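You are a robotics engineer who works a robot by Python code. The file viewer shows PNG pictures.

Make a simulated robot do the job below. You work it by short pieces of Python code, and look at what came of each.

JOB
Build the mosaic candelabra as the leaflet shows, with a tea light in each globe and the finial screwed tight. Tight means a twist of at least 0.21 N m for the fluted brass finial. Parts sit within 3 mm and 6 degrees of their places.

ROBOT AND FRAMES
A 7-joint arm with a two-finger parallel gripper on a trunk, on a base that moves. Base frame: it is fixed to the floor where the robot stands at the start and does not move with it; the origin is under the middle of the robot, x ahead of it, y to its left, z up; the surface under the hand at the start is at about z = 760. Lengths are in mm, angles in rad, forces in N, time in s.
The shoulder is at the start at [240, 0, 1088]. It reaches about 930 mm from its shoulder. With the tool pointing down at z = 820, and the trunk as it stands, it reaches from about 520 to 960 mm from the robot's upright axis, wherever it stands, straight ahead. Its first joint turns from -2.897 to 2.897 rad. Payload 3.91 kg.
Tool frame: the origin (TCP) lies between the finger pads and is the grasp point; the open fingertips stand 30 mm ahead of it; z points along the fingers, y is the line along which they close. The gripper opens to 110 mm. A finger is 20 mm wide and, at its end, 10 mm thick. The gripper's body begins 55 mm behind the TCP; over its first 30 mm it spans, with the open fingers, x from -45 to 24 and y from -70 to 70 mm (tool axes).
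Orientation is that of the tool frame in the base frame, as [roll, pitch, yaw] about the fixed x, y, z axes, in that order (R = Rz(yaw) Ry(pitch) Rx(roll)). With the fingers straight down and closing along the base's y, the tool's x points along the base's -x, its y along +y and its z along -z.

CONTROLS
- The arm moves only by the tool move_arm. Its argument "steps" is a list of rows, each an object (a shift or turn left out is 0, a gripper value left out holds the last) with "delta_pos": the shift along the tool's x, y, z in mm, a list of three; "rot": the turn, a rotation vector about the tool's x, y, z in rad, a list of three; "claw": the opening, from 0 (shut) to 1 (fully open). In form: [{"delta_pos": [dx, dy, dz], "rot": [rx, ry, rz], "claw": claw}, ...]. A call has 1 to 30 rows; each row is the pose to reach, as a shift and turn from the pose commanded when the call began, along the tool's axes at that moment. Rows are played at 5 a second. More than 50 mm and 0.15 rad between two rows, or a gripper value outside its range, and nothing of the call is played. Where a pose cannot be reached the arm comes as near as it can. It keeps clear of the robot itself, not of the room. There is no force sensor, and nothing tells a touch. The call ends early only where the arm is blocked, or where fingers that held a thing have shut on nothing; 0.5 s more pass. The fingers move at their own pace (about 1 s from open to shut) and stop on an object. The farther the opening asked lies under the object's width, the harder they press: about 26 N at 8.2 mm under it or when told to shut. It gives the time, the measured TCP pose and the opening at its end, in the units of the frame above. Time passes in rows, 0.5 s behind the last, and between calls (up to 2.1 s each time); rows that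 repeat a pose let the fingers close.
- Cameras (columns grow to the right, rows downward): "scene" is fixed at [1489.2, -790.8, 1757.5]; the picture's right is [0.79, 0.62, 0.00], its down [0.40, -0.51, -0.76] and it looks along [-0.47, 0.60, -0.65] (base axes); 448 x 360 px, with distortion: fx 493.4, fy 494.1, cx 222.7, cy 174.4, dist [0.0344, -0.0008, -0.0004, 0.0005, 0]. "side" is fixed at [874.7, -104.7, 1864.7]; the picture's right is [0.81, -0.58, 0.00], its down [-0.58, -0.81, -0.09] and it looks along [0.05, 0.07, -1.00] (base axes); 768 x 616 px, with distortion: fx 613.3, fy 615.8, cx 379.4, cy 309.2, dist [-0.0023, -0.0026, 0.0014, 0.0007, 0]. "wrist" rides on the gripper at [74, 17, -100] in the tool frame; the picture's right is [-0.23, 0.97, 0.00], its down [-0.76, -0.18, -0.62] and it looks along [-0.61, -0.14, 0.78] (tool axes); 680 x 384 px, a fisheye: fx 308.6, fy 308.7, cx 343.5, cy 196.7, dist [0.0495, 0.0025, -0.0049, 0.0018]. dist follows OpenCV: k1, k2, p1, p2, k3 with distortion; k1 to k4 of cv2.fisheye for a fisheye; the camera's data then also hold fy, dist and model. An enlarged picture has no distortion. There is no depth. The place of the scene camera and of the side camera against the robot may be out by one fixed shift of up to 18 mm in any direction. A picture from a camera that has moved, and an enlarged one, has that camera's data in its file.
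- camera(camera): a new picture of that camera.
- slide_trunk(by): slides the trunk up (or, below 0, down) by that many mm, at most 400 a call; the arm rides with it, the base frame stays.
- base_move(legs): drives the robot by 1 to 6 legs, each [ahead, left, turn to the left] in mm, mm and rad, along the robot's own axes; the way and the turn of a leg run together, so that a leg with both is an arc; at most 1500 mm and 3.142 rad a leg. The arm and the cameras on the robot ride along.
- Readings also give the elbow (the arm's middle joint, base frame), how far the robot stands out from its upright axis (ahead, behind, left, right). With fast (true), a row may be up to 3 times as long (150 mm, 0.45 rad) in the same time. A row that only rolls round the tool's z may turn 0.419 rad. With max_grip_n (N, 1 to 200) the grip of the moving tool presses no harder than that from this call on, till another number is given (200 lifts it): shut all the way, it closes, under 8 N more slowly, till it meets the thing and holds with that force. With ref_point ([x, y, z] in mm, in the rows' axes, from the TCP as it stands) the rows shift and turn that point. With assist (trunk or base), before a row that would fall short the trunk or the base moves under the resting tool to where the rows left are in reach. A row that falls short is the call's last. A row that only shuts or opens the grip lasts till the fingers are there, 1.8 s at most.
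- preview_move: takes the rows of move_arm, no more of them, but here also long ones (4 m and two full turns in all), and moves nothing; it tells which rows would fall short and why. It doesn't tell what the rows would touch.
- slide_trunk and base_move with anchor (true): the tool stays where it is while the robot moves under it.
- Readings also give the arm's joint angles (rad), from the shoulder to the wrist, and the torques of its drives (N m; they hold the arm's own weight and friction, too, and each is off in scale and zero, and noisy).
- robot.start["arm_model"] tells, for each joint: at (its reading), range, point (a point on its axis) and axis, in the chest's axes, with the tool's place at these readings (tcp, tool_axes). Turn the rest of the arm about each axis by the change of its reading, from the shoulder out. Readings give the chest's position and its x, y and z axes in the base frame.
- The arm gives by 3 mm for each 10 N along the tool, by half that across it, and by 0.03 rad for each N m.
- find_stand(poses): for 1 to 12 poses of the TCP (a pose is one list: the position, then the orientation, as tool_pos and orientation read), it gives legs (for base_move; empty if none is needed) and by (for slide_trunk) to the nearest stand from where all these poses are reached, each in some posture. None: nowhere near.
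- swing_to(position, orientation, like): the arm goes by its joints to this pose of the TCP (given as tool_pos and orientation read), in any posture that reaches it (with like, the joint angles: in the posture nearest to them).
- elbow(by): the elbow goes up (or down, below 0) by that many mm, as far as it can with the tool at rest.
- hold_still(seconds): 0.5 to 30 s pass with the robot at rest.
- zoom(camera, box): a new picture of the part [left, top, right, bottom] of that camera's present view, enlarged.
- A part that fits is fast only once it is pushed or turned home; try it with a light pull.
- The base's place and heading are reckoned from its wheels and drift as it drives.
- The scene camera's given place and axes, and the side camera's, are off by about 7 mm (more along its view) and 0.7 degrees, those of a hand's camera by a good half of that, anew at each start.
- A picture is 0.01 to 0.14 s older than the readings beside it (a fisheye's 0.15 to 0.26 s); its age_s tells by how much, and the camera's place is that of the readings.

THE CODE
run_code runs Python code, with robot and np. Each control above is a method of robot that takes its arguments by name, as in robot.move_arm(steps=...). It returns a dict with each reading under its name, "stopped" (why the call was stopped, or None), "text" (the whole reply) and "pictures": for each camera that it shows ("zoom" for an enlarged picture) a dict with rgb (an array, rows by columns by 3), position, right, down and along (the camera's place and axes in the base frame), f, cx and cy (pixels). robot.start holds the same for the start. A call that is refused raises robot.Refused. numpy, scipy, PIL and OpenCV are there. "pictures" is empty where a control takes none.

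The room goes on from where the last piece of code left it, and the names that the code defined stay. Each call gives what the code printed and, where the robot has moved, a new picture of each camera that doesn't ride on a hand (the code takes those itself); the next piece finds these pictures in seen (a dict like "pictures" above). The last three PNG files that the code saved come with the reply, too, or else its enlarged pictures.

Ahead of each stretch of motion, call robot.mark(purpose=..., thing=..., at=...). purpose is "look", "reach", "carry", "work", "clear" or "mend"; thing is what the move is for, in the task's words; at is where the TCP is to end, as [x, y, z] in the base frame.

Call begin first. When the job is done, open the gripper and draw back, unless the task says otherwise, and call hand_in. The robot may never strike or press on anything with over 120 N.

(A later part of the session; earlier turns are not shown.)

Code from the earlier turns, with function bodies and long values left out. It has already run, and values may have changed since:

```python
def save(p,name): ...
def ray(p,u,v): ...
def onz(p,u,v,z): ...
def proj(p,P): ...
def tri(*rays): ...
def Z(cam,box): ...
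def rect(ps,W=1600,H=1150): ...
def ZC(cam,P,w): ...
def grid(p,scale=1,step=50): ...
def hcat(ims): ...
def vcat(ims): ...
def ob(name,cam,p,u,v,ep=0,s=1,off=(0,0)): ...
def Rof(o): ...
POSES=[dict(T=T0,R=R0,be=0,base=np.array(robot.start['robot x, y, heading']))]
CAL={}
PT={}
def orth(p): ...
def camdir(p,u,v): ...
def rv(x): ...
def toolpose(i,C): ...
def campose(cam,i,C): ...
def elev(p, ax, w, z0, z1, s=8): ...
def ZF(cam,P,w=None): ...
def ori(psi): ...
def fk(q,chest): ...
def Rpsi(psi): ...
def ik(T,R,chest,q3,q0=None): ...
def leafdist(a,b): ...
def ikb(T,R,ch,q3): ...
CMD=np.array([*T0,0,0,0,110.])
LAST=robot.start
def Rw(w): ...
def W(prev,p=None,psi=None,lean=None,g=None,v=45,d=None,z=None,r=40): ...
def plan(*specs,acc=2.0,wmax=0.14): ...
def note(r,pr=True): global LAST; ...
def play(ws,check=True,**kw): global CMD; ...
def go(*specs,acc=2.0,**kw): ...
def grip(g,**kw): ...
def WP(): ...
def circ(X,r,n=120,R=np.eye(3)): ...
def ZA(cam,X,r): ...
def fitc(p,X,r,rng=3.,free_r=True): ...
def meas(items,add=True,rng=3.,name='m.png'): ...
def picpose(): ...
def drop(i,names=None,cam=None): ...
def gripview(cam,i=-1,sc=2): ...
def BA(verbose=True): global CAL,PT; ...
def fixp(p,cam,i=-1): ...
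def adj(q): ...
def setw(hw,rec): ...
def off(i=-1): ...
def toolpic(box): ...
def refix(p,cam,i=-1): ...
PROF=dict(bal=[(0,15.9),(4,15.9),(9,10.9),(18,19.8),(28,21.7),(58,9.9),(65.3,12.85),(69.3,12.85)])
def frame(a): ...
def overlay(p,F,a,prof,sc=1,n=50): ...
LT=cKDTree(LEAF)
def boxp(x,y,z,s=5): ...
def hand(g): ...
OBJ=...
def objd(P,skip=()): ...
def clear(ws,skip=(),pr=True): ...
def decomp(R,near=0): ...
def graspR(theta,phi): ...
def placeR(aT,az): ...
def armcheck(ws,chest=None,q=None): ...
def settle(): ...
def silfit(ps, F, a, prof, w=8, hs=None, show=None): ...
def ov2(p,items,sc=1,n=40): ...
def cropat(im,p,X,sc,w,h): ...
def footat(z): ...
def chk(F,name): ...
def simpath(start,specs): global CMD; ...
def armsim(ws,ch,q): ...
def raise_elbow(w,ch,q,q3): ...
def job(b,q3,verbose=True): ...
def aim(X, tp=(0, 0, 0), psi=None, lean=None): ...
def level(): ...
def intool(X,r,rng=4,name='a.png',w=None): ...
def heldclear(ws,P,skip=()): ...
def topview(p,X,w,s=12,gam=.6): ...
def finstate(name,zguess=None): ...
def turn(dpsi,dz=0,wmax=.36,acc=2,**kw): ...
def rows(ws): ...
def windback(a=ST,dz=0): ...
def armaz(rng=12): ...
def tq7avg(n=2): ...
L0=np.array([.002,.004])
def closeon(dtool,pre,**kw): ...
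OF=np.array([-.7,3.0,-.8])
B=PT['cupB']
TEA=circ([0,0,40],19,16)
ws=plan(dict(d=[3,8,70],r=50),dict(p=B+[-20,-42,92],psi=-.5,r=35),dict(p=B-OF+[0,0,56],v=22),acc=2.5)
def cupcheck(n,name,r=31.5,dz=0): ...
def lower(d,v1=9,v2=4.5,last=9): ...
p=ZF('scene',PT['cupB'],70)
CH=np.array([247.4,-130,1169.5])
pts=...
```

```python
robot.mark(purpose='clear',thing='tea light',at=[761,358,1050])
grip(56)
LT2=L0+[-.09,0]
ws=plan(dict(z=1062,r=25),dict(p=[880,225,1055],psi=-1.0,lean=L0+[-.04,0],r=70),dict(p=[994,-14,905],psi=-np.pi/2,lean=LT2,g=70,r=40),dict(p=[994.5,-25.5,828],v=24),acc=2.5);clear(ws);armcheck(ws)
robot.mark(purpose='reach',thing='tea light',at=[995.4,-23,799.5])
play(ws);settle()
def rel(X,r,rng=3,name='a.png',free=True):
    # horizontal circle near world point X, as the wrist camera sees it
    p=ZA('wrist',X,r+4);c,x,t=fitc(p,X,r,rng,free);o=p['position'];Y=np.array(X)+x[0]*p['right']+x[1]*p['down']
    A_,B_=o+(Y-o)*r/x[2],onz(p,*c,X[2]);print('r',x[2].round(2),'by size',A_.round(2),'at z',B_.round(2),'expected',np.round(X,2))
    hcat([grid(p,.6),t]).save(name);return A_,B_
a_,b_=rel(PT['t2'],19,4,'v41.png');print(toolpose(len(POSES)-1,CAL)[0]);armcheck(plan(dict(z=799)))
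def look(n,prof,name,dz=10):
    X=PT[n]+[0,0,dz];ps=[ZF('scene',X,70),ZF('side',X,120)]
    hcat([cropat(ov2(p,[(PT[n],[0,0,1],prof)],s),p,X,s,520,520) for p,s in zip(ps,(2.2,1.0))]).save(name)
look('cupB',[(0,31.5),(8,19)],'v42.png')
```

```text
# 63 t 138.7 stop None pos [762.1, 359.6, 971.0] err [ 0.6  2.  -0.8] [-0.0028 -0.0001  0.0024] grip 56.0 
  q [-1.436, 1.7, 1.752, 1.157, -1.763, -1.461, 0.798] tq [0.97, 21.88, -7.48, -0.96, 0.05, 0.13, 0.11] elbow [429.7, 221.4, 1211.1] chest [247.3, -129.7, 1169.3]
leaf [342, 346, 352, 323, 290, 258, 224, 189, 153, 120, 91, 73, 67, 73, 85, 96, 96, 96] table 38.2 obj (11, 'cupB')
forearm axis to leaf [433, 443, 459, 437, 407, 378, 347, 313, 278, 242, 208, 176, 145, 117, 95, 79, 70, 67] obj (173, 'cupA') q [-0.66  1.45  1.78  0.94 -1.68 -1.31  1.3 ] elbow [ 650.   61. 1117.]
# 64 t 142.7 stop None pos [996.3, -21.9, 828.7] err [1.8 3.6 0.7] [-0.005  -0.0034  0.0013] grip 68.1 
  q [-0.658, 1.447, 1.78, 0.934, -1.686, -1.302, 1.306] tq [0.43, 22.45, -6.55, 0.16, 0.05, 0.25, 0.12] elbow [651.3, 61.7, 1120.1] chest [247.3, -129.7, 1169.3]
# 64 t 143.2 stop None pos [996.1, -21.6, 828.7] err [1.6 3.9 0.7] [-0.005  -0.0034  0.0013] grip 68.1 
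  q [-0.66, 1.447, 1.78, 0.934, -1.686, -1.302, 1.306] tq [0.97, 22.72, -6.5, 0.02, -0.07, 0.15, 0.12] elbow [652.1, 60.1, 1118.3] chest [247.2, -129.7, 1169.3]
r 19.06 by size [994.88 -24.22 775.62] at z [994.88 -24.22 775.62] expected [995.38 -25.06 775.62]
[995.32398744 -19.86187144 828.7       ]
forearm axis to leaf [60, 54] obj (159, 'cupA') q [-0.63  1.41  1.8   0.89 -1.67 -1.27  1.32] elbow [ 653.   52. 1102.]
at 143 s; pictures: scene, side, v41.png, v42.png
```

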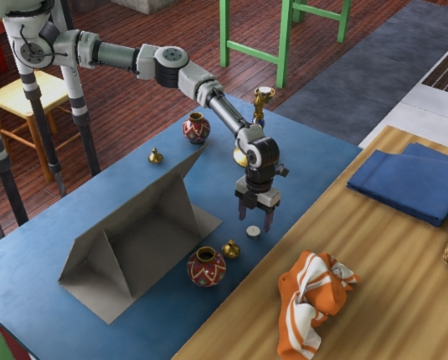

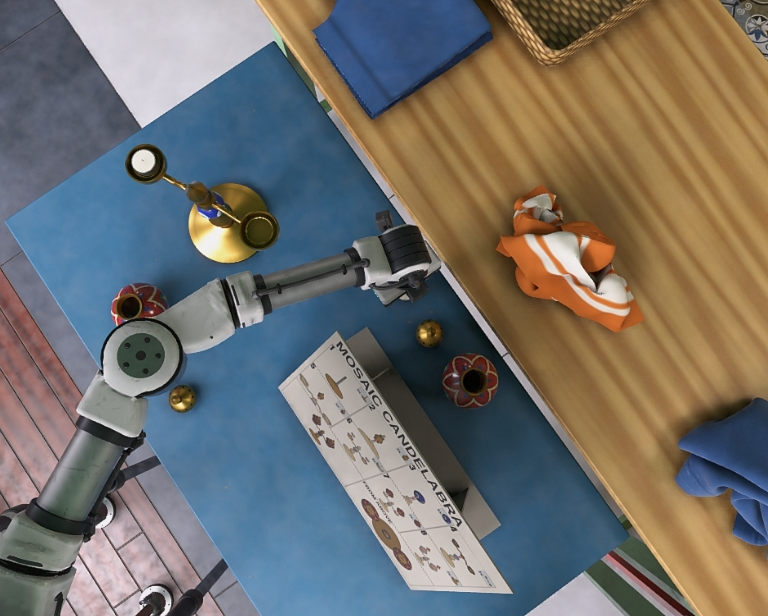

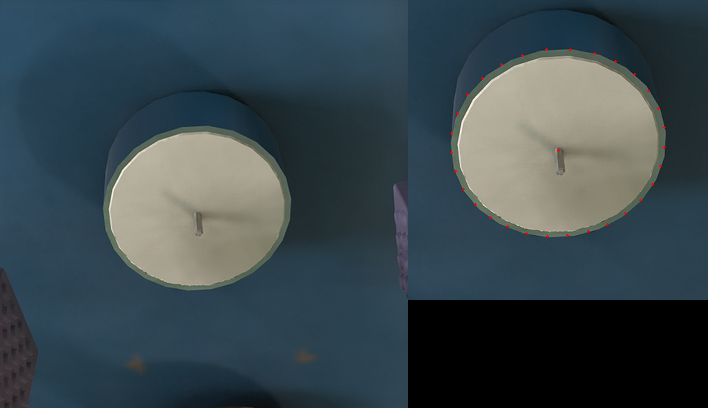

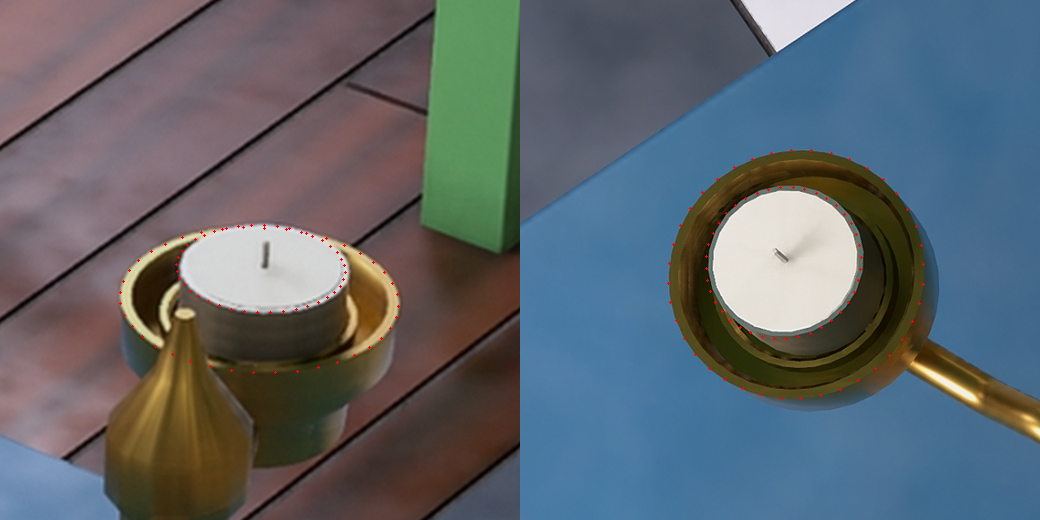

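```python
tg=aim(b_,(0,0,24.3));print(tg,CMD)
go(dict(p=tg+[0,1,14],v=14,r=6),dict(p=tg,v=9,g=60));settle()
a_,b_=rel(PT['t2'],19.05,4,'v43.png');T,R=toolpose(len(POSES)-1,CAL);print(R.T@(a_-T),R.T@(b_-T))
```

```text
[994.0609116  -27.60051474 799.11354472] [994.5        -25.5        828.          -1.57079633  -0.088        0.004       70.        ]
5 rows
# 65 t 144.5 stop None pos [996.2, -23.7, 799.6] err [2.1 3.9 0.5] [-0.005  -0.0034  0.0013] grip 59.9 
  q [-0.635, 1.398, 1.782, 0.887, -1.662, -1.274, 1.326] tq [1.27, 22.61, -6.36, 0.11, -0.03, 0.16, 0.11] elbow [656.4, 52.0, 1100.2] chest [247.3, -129.7, 1169.3]
# 65 t 145.0 stop None pos [996.2, -23.8, 799.6] err [2.1 3.8 0.5] [-0.005  -0.0034  0.0013] grip 59.9 
  q [-0.635, 1.398, 1.782, 0.887, -1.662, -1.274, 1.325] tq [1.01, 22.52, -6.33, 0.15, -0.06, 0.16, 0.11] elbow [656.4, 52.0, 1100.2] chest [247.3, -129.7, 1169.3]
r 19.1 by size [995.07 -23.61 774.9 ] at z [995.15 -23.08 775.62] expected [995.38 -25.06 775.62]
[ 0.75205969 -0.34400887 24.7378489 ] [ 1.21141785 -0.27064    23.97270101]
at 145 s; pictures: scene, side, v43.png
```

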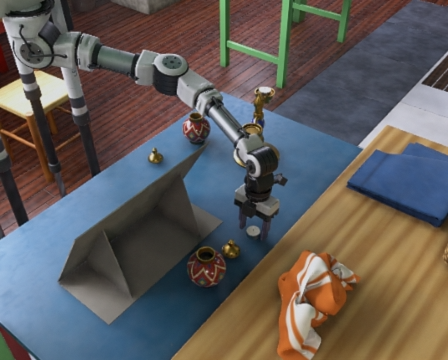

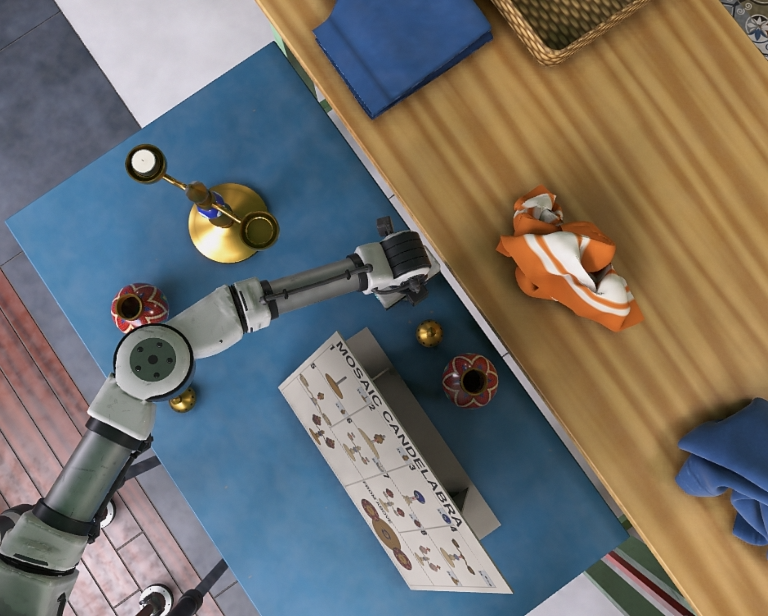

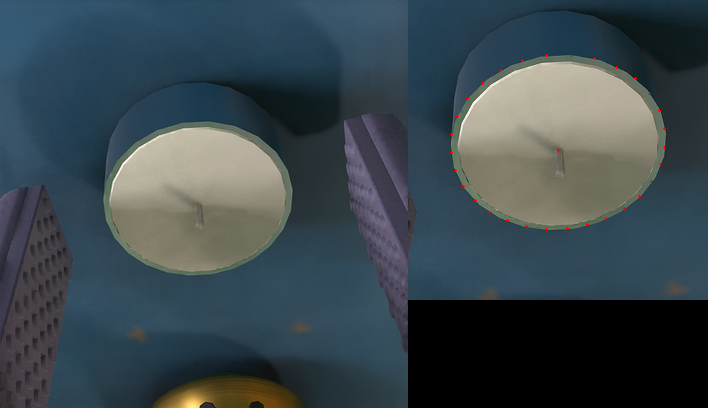

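```python
closeon([.6,0,.4],50,max_grip_n=12)
assert 35<LAST['grip_width']<40
OBJ.pop('t2');A_c=PT['cupA']
robot.mark(purpose='carry',thing='tea light',at=(A_c+[0,2,32]).round(1).tolist())
ws=plan(dict(d=[-4,30,80],r=50),dict(p=A_c+[38,-36,88],r=35),dict(p=A_c-OF+[0,2,56],v=22),acc=2.5);clear(ws);heldclear(ws,TEA);armcheck(ws)
play(ws);settle()
T,R=toolpose(len(POSES)-1,CAL)
ta,tb=rel(T+R@[.4,0,24],19.05,3,'v44.png');ca,cb=rel(PT['cupA'],31.5,2.5,'v45.png');print(R.T@(ta-T))
```

```text
# 66 t 146.9 stop None pos [996.3, -25.2, 799.2] err [2.2 1.8 0.5] [-0.002   0.0006  0.004 ] grip 36.9 
  q [-0.635, 1.398, 1.782, 0.885, -1.658, -1.279, 1.323] tq [0.54, 22.58, -6.47, 0.38, -0.1, 0.26, 0.14] elbow [654.1, 50.2, 1103.3] chest [247.3, -129.7, 1169.3]
leaf [96, 96, 83, 69, 75, 89, 106, 133, 153, 162, 167, 169] table 17.0 obj (26, 'cupA')
held [(225, 'c2', 42), (212, 'c2', 51), (191, 'c2', 70), (168, 'c2', 105), (148, 'cupA', 113), (136, 'cupA', 80), (135, 'cupA', 49), (145, 'cupA', 37), (162, 'cupA', 34), (174, 'cupA', 24), (180, 'cupA', 17), (183, 'cupA', 15)]
forearm axis to leaf [58, 75, 105, 137, 168, 200, 233, 266, 280, 282, 284, 284] obj (161, 'cupA') q [-1.27  1.69  1.63  1.42 -1.79 -1.52  1.44] elbow [ 487.  201. 1212.]
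# 67 t 149.7 stop None pos [847.9, 170.4, 996.0] err [ 0.9  2.1 -0.2] [-0.002   0.0006  0.004 ] grip 36.9 
  q [-1.271, 1.702, 1.649, 1.408, -1.803, -1.508, 1.443] tq [1.29, 19.55, -8.28, -0.86, -0.06, 0.13, 0.12] elbow [487.0, 200.9, 1214.4] chest [247.2, -129.7, 1169.3]
# 67 t 150.2 stop None pos [848.0, 170.1, 996.0] err [ 1.   1.8 -0.2] [-0.002   0.0006  0.004 ] grip 36.9 
  q [-1.269, 1.702, 1.649, 1.408, -1.803, -1.508, 1.443] tq [1.12, 20.0, -8.42, -0.8, -0.06, 0.14, 0.1] elbow [487.0, 200.9, 1214.4] chest [247.3, -129.7, 1169.3]
r 19.0 by size [846.66 169.46 971.83] at z [846.69 169.63 972.06] expected [846.78 169.81 972.06]
r 31.41 by size [846.11 168.59 939.43] at z [846.1  168.57 939.4 ] expected [846.33 169.29 939.4 ]
[ 0.0689675  -0.11953063 24.2595658 ]
at 150 s; pictures: scene, side, v44.png, v45.png
```

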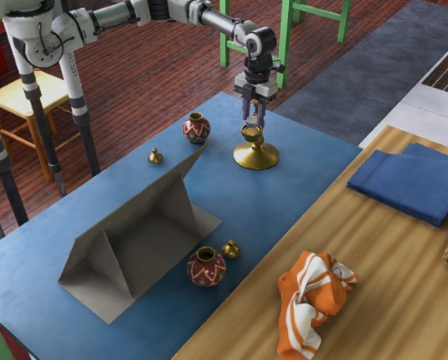

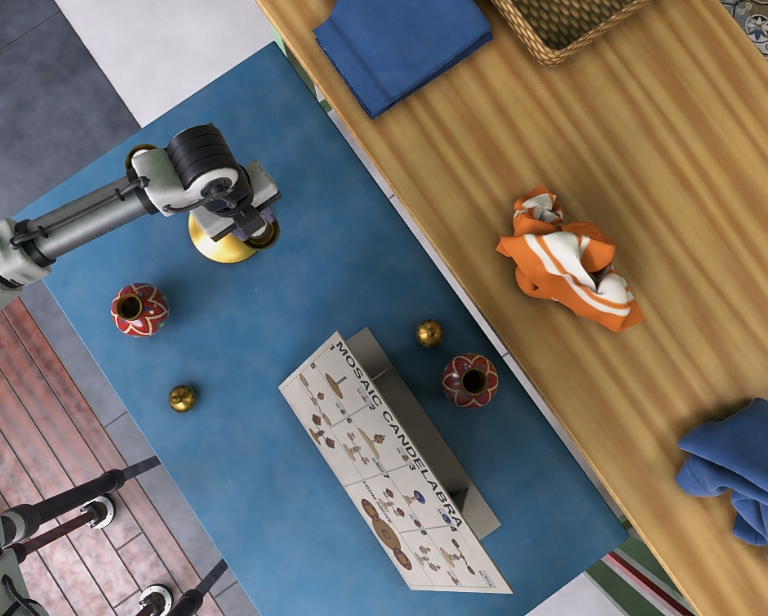

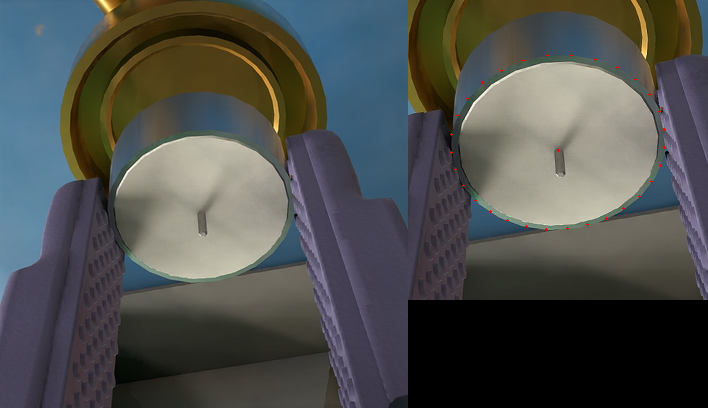

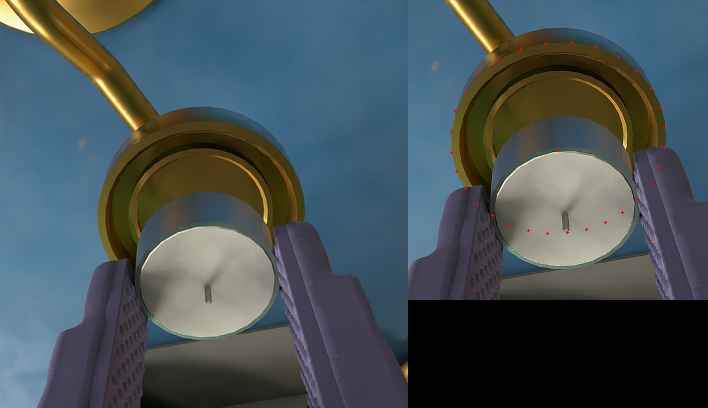

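```python
def lowerw(d,v1=9,v2=4.5,last=9):
    t=CMD[:3]+np.array(d,float)
    go(dict(p=t+[0,0,last],v=v1,r=2),dict(p=t,v=v2));settle()
lowerw([-.6,-.9,-24.3])
T,R=toolpose(len(POSES)-1,CAL)
ta,tb=rel(T+R@[.1,0,24.2],19.0,3,'v44.png');ca,cb=rel(PT['cupA'],31.5,2.5,'v45.png')
look('cupA',[(0,31.5),(8,19)],'v46.png')
hcat([topview(ZF('side',PT[n]-[0,0,20]),PT[n]-[0,0,22],50,5,.8) for n in('g1','g2')]).save('v44.png')
```

```text
6 rows
# 68 t 151.6 stop None pos [847.2, 168.8, 971.1] err [ 0.8  1.4 -0.8] [-0.002   0.0006  0.004 ] grip 36.9 
  q [-1.269, 1.665, 1.667, 1.414, -1.768, -1.484, 1.438] tq [1.19, 19.85, -8.51, -0.59, 0.04, 0.24, 0.12] elbow [488.5, 204.2, 1197.9] chest [247.3, -129.7, 1169.3]
# 68 t 152.1 stop None pos [847.2, 168.7, 971.2] err [ 0.8  1.3 -0.7] [-0.002   0.0006  0.004 ] grip 36.9 
  q [-1.269, 1.665, 1.667, 1.415, -1.768, -1.482, 1.438] tq [1.07, 20.22, -8.46, -0.5, -0.07, 0.13, 0.12] elbow [487.2, 201.8, 1201.6] chest [247.3, -129.7, 1169.3]
r 19.06 by size [845.91 168.39 947.48] at z [845.87 168.1  947.09] expected [845.98 168.09 947.09]
r 31.26 by size [845.31 168.35 938.86] at z [845.37 168.72 939.4 ] expected [846.33 169.29 939.4 ]
at 152 s; pictures: scene, side, v45.png, v46.png, v44.png
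```

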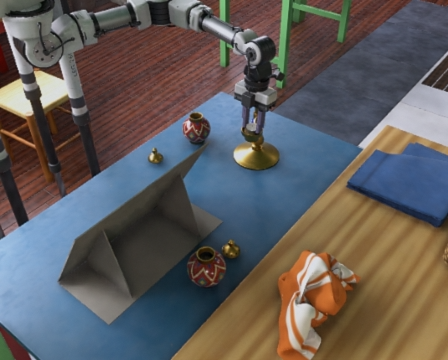

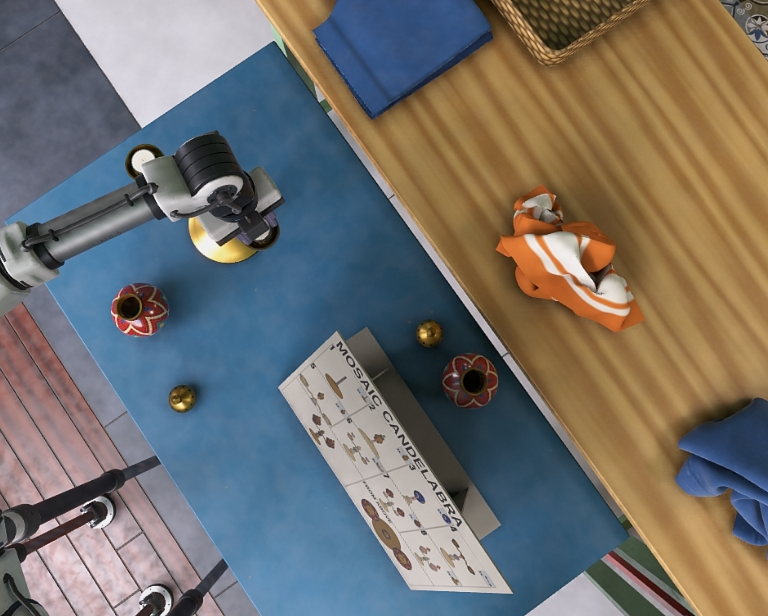

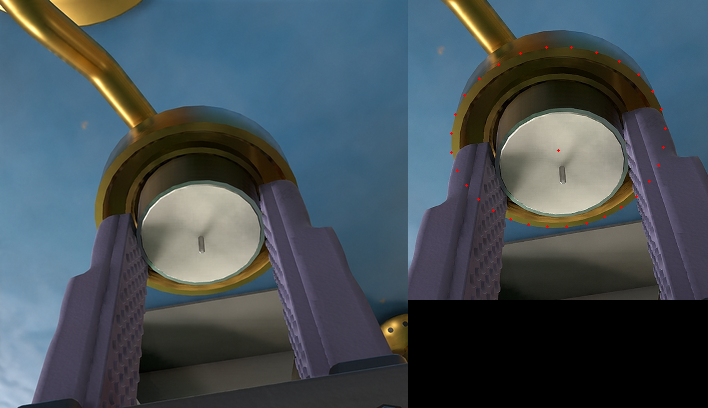

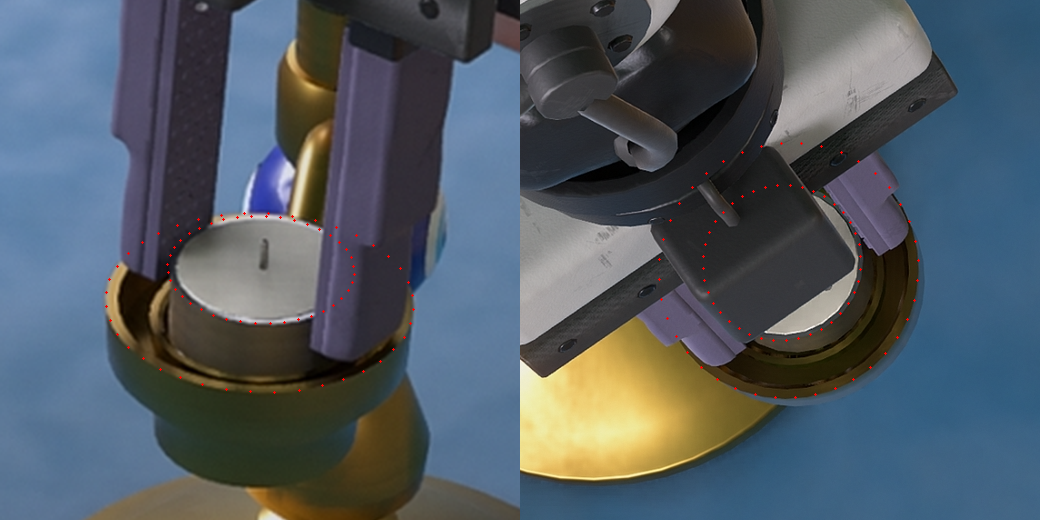

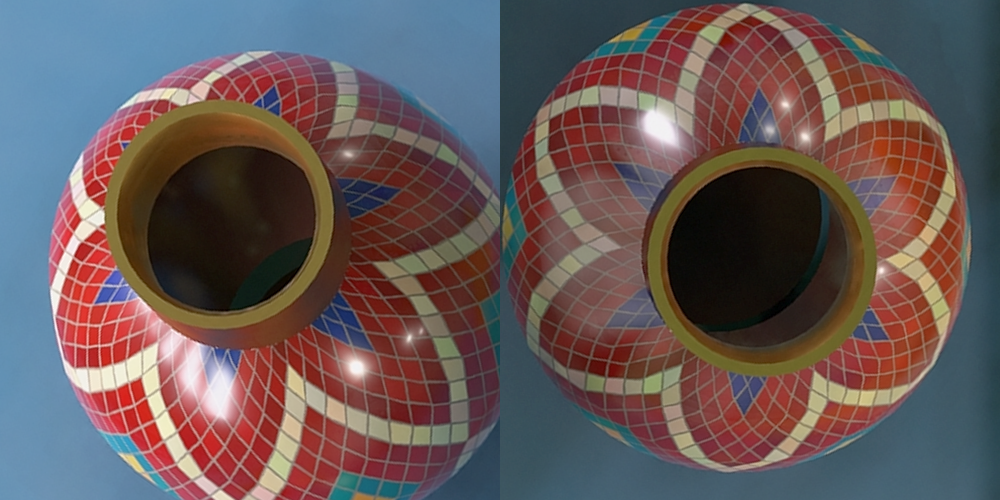

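```python
robot.mark(purpose='clear',thing='tea light',at=[846,168,1020])
grip(58)
for n in('cupA','cupB'):OBJ['t'+n]=(PT[n][:2].copy(),19,955)
ws=plan(dict(z=1030,r=22),dict(p=[715,150,1010],psi=-.5,lean=L0,g=74,r=60),dict(p=[594,206,950],psi=.25,g=86,r=25),dict(p=[593.5,208.5,908],v=24),acc=2.5);clear(ws,skip=('tcupA','cupA'));armcheck(ws)
robot.mark(purpose='reach',thing='mosaic globe',at=[593,211.5,878])
play(ws);settle()
a_,b_=rel(PT['g1'],22.5,4,'v47.png');print(toolpose(len(POSES)-1,CAL)[0])
look('cupA',[(0,31.5),(8,19)],'v48.png')
```

```text
# 69 t 152.9 stop None pos [847.2, 168.8, 971.3] err [ 0.8  1.4 -0.6] [-0.002   0.0006  0.004 ] grip 57.8 
  q [-1.269, 1.665, 1.667, 1.415, -1.768, -1.482, 1.438] tq [1.05, 19.83, -8.41, -0.58, -0.07, 0.16, 0.11] elbow [487.2, 201.8, 1201.6] chest [247.3, -129.7, 1169.3]
leaf [165, 171, 176, 175, 174, 175, 177, 180, 183, 187, 194, 204, 216, 229, 242, 243, 239, 238] table 118.9 obj (19, 'g1')
forearm axis to leaf [274, 291, 302, 300, 298, 296, 296, 298, 301, 307, 315, 326, 340, 356, 372, 372, 368, 366] obj (200, 'rod') q [-1.92  1.81  1.88  2.09 -1.64 -1.19 -0.37] elbow [ 258.  212. 1245.]
# 70 t 156.8 stop None pos [594.1, 207.9, 906.4] err [ 0.6 -0.6 -1.6] [-0.0009 -0.0058 -0.0024] grip 85.0 
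  q [-1.922, 1.82, 1.888, 2.089, -1.641, -1.173, -0.363] tq [1.27, 15.31, -7.53, -0.53, 0.09, 0.21, 0.09] elbow [256.8, 212.0, 1247.6] chest [247.2, -129.7, 1168.9]
# 70 t 157.3 stop None pos [594.3, 207.9, 906.6] err [ 0.8 -0.6 -1.4] [-0.0007 -0.0068 -0.0024] grip 85.0 
  q [-1.922, 1.822, 1.888, 2.091, -1.641, -1.173, -0.363] tq [0.81, 15.6, -7.58, -0.43, 0.01, 0.13, 0.13] elbow [256.8, 212.0, 1247.6] chest [247.3, -129.7, 1168.9]
r 22.4 by size [593.46 210.5  858.69] at z [593.12 210.46 859.35] expected [593.09 211.43 859.35]
[593.11296926 208.91703243 906.6       ]
at 157 s; pictures: scene, side, v47.png, v48.png
```

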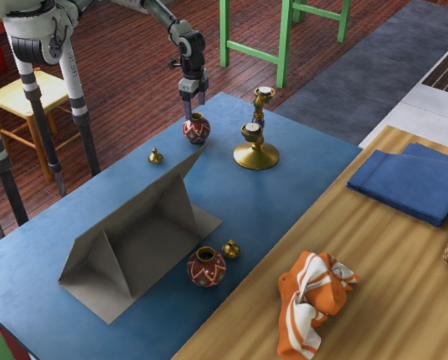

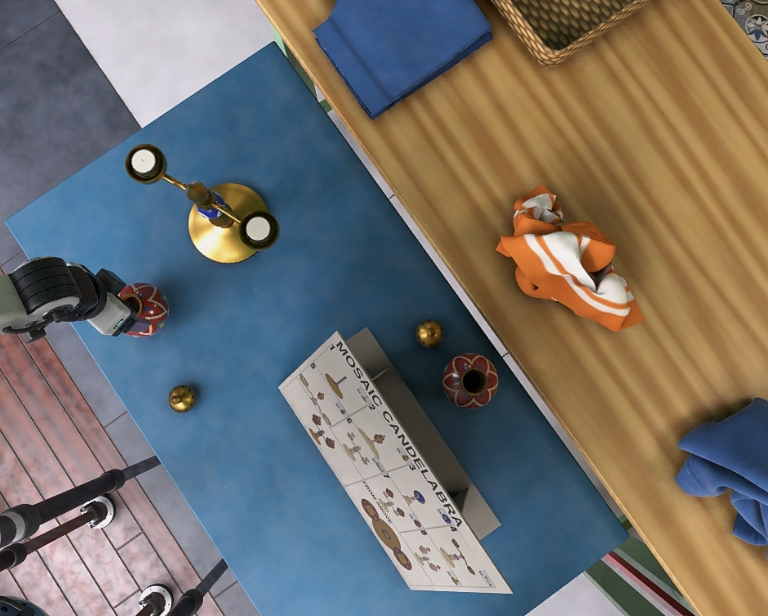

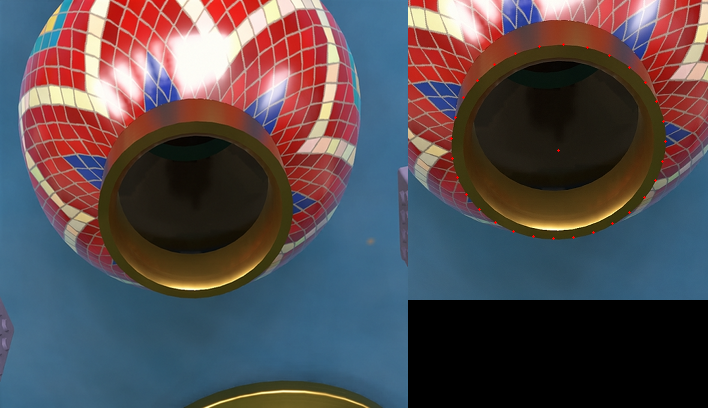

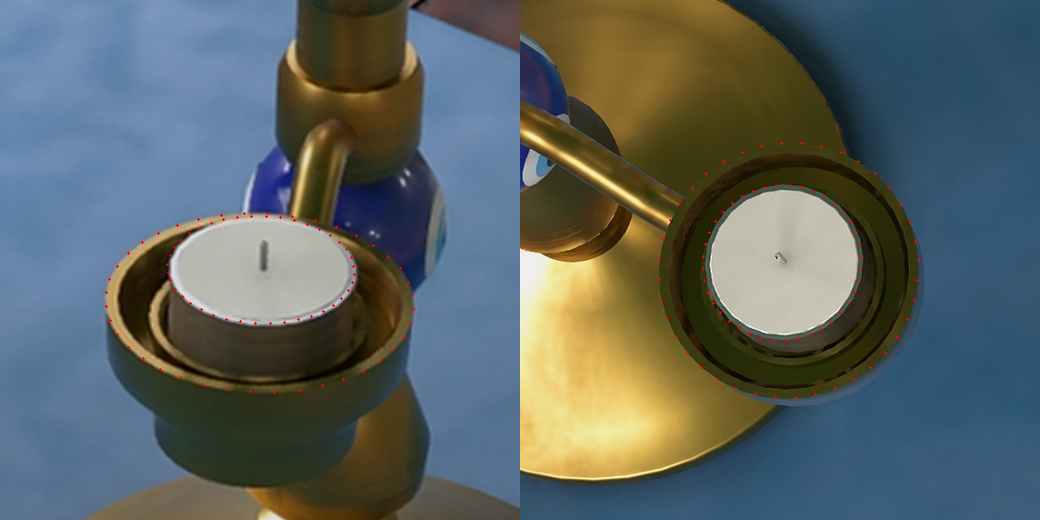

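```python
l=(level()+CMD[4:6])/2
tg=aim(b_,(0,0,19.5),lean=l);print(tg,CMD,l)
go(dict(p=tg+[0,0,14],v=14,r=6,lean=l),dict(p=tg,v=9,g=68));settle()
a_,b_=rel(PT['g1'],22.5,4,'v49.png');T,R=toolpose(len(POSES)-1,CAL);print(R.T@(a_-T),R.T@(b_-T),decomp(R))
```

```text
[593.4820122  210.03425241 880.24609393] [593.5   208.5   908.      0.25    0.002   0.004  86.   ] [0.00134263 0.00538046]
5 rows
# 71 t 158.8 stop None pos [592.6, 210.3, 879.0] err [-0.9  0.3 -1.2] [-0.0003 -0.0072 -0.0024] grip 68.1 
  q [-1.897, 1.787, 1.95, 2.066, -1.59, -1.136, -0.37] tq [1.21, 15.18, -7.42, -0.17, 0.01, 0.09, 0.07] elbow [266.3, 217.9, 1234.5] chest [247.2, -129.7, 1169.3]
# 71 t 159.3 stop None pos [593.0, 210.1, 879.3] err [-0.5  0.1 -0.9] [-0.0003 -0.0072 -0.0024] grip 67.8 
  q [-1.897, 1.787, 1.95, 2.066, -1.59, -1.136, -0.37] tq [1.06, 15.75, -7.48, -0.2, 0.03, 0.12, 0.11] elbow [265.1, 219.7, 1235.6] chest [247.2, -129.7, 1169.3]
r 22.64 by size [591.8  210.18 859.39] at z [591.83 210.19 859.35] expected [593.09 211.43 859.35]
[ 0.28164151 -0.90998513 19.90443847] [ 0.25120716 -0.9150428  19.95288197] (np.float64(0.2493869926484454), array([ 0.00106794, -0.00179186]))
at 159 s; pictures: scene, side, v49.png
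```

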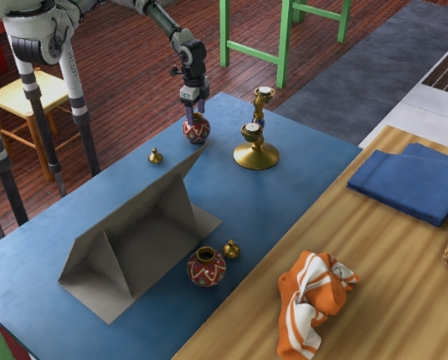

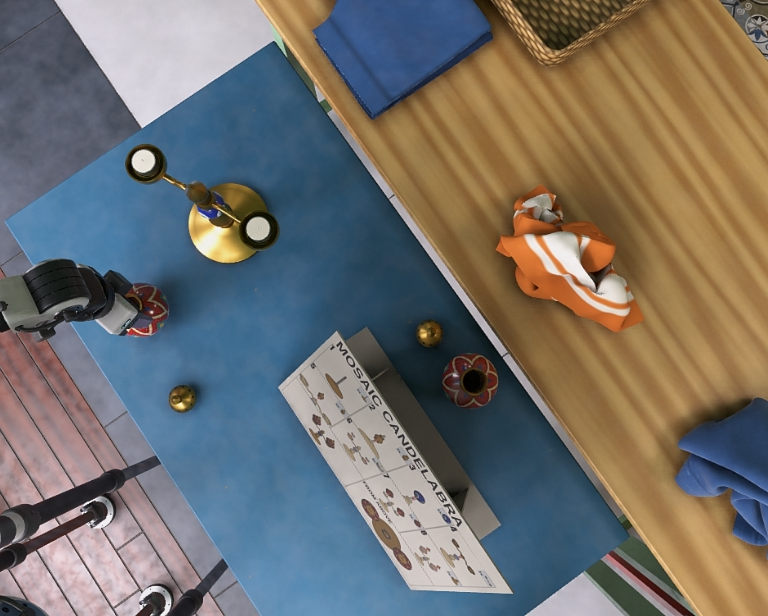

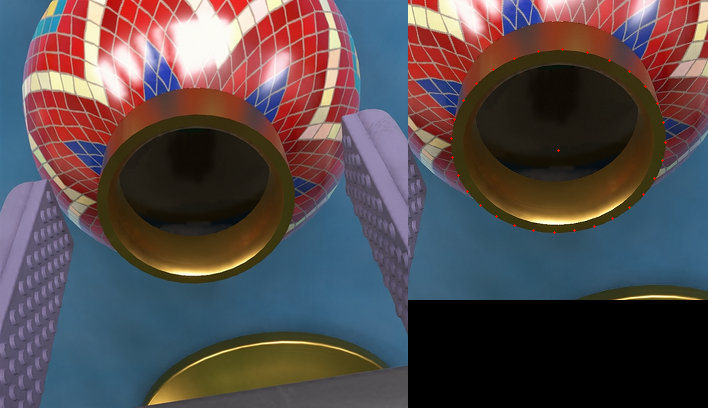

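```python
closeon([.3,-.9,1.0],56,max_grip_n=22)
assert 42<LAST['grip_width']<47
OBJ.pop('g1')
PROF['globe']=[(0,26.7),(10,26.7),(18,36),(30,44),(48,47.7),(66,43),(78,33),(86,22.5),(100,22.5)]
GL=np.vstack([circ([0,0,119-h],r,20) for h,r in PROF['globe']])
robot.mark(purpose='carry',thing='mosaic globe',at=(B+[0,0,111]).round(1).tolist())
ws=plan(dict(d=[8,10,120],r=80,v=38),dict(p=B+[-60,-45,168],psi=.31,lean=[.002,.004],r=45,v=38),dict(p=B-OF+[.5,0,141],v=20),acc=3);clear(ws);heldclear(ws,GL);armcheck(ws)
play(ws);settle()
def globecheck(n,name):
    T,R=toolpose(len(POSES)-1,CAL)
    ta,tb=rel(T+R@[0,0,19],22.55,3,'tmp.png');print('neck in tool',R.T@(ta-T),'tilt',decomp(R)[1])
    F=ta+R[:,2]*100;print('foot',F,'cup',PT[n])
    X=(F+PT[n])/2+[0,0,15];ps=[ZF('scene',X,70),ZF('side',X+[0,0,20],140)]
    it=[(F,-R[:,2],[PROF['globe'][k] for k in(0,4,8)]),(PT[n],[0,0,1],[(0,31.5)])]
    hcat([cropat(ov2(p,it,s),p,X,s,640,700) for p,s in zip(ps,(2.6,1.3))]+[grid(WP())]).save(name);return F,ps
F,ps=globecheck('cupB','v50.png')
```

```text
# 72 t 160.5 stop None pos [593.4, 209.8, 877.1] err [-0.   0.7 -2.1] [-0.0024 -0.0077 -0.0024] grip 45.4 
  q [-1.897, 1.785, 1.951, 2.068, -1.587, -1.136, -0.374] tq [1.52, 15.44, -7.33, -0.16, 0.04, 0.05, 0.08] elbow [261.3, 215.5, 1232.4] chest [247.3, -129.7, 1169.3]
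leaf [245, 251, 261, 274, 286, 298, 310, 322, 337, 347, 353, 357, 359, 360, 361] table 96.1 obj (92, 'rod')
held [(228, 'c1', 95), (233, 'c1', 99), (241, 'c1', 108), (252, 'base', 125), (265, 'cupB', 117), (279, 'cupB', 97), (293, 'cupB', 77), (307, 'cupB', 62), (321, 'cupB', 48), (332, 'tcupB', 32), (339, 'tcupB', 22), (345, 'tcupB', 16), (350, 'tcupB', 11), (353, 'tcupB', 9), (354, 'tcupB', 9)]
forearm axis to leaf [358, 365, 376, 389, 403, 417, 432, 449, 466, 476, 480, 479, 477, 476, 475] obj (220, 'rod') q [-1.42  1.89  1.74  1.1  -1.93 -1.57  0.03] elbow [ 434.  205. 1275.]
# 73 t 163.8 stop None pos [760.0, 360.6, 1081.4] err [-0.8  2.9  0.2] [ 0.0002  0.0009 -0.0034] grip 45.2 
  q [-1.424, 1.827, 1.648, 1.096, -1.831, -1.623, 0.024] tq [0.57, 22.49, -7.42, -1.35, 0.1, 0.15, 0.06] elbow [433.9, 208.7, 1257.6] chest [247.4, -129.6, 1168.9]
# 73 t 164.3 stop None pos [759.8, 360.4, 1081.4] err [-1.   2.7  0.2] [ 0.0008 -0.001  -0.0034] grip 45.2 
  q [-1.426, 1.829, 1.648, 1.098, -1.831, -1.623, 0.023] tq [1.05, 22.7, -7.71, -1.68, 0.03, 0.08, 0.11] elbow [433.9, 208.7, 1257.6] chest [247.4, -129.6, 1168.9]
r 22.45 by size [ 758.78  361.83 1062.02] at z [ 758.54  361.79 1062.4 ] expected [ 758.28  361.77 1062.4 ]
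neck in tool [-0.49750622 -0.0921528  19.37503124] tilt [0.00281613 0.00299609]
foot [758.48350432 362.11302515 962.02465182] cup [759.5691996  360.66341452 939.4       ]
at 164 s; pictures: scene, side, tmp.png, v50.png
```

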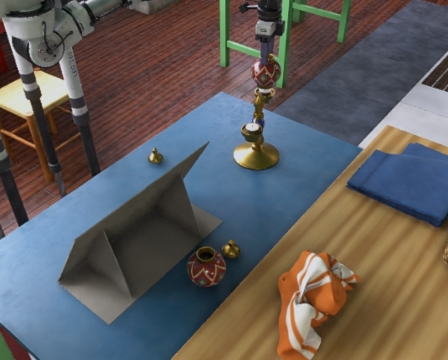

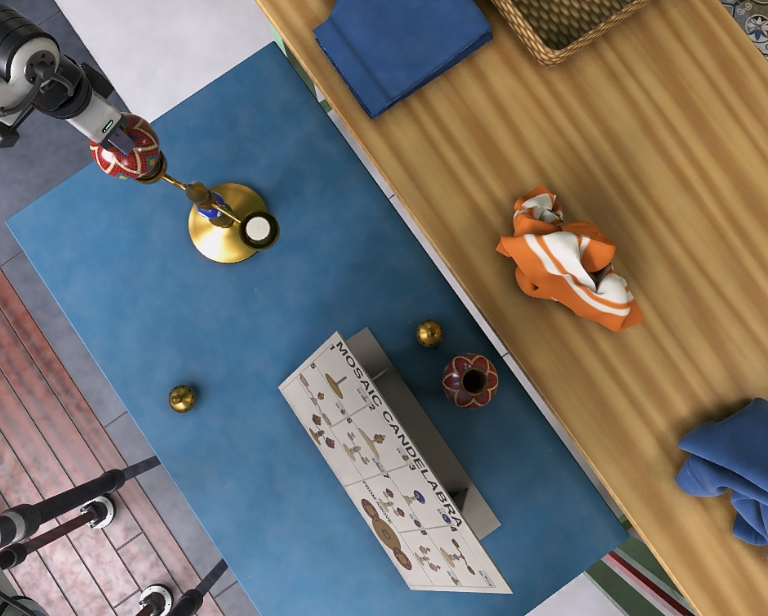

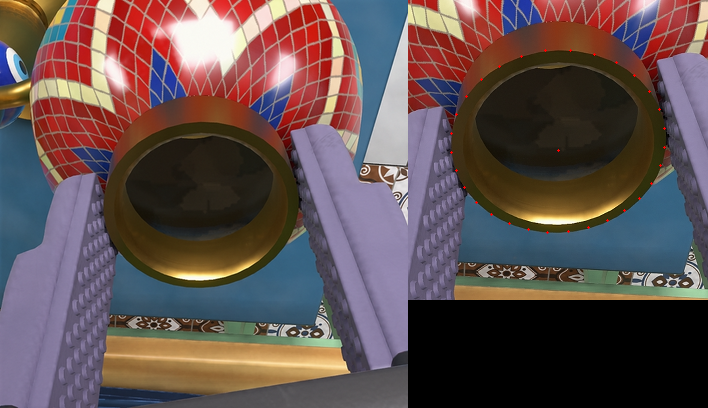

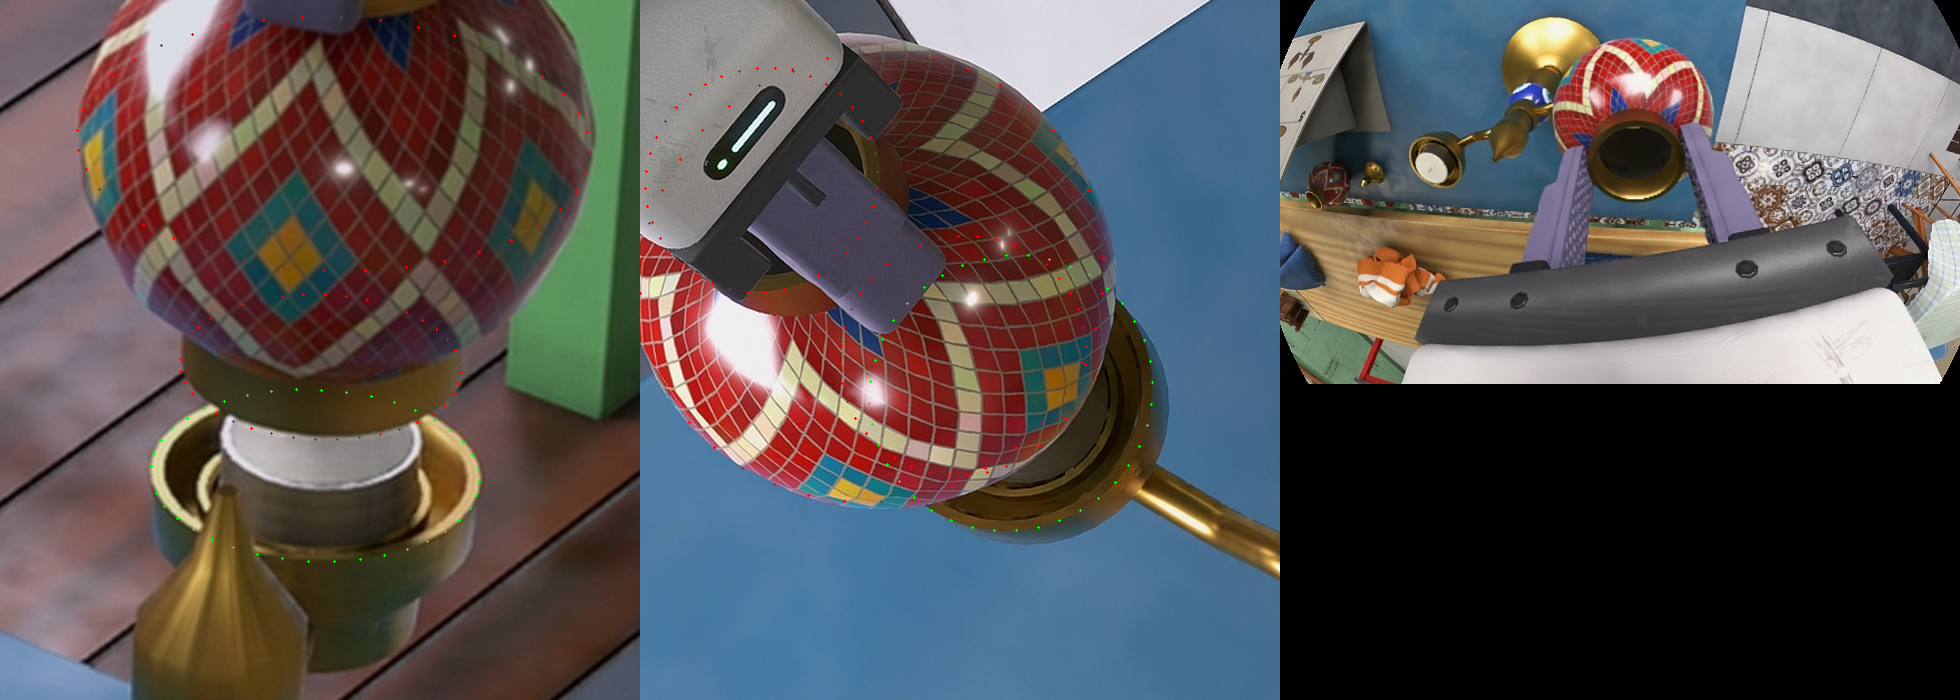

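```python
fa,fb=rel(PT['fin2'],2,2.5,'v51.png');e=fb-PT['fin2'];e[2]=0
d=PT['cupB']+e*.6-F+[0,0,-8];print(e,d)
assert np.linalg.norm(d[:2])<4
lowerw(d,8,4.5,14)
F,ps=globecheck('cupB','v52.png')
```

```text
r 2.03 by size [ 800.24  266.05 1000.01] at z [801.88 264.89 997.48] expected [802.45 265.17 997.48]
[-0.57156233 -0.27547676  0.        ] [  0.74275788  -1.61489668 -30.62465182]
8 rows
# 74 t 166.3 stop None pos [760.5, 359.3, 1049.9] err [-1.   3.3 -0.7] [ 0.0008 -0.001  -0.0034] grip 45.2 
  q [-1.436, 1.784, 1.658, 1.133, -1.798, -1.587, 0.003] tq [1.33, 21.35, -7.34, -1.48, -0.03, 0.1, 0.14] elbow [429.8, 213.1, 1241.6] chest [247.2, -129.7, 1169.0]
# 74 t 166.8 stop None pos [760.6, 359.3, 1049.9] err [-0.9  3.3 -0.7] [ 0.0002  0.0009 -0.0034] grip 45.2 
  q [-1.435, 1.784, 1.658, 1.133, -1.796, -1.587, 0.003] tq [1.24, 21.87, -7.45, -1.27, 0.05, 0.17, 0.11] elbow [429.8, 213.1, 1241.6] chest [247.2, -129.7, 1169.0]
r 22.44 by size [ 759.6   360.74 1030.42] at z [ 759.3   360.69 1030.9 ] expected [ 759.05  360.66 1030.9 ]
neck in tool [-0.55528567 -0.09517275 19.47699394] tilt [0.0022091  0.00490173]
foot [759.1134583  360.95688076 930.42216987] cup [759.5691996  360.66341452 939.4       ]
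at 167 s; pictures: scene, side, v51.png, tmp.png, v52.png
```

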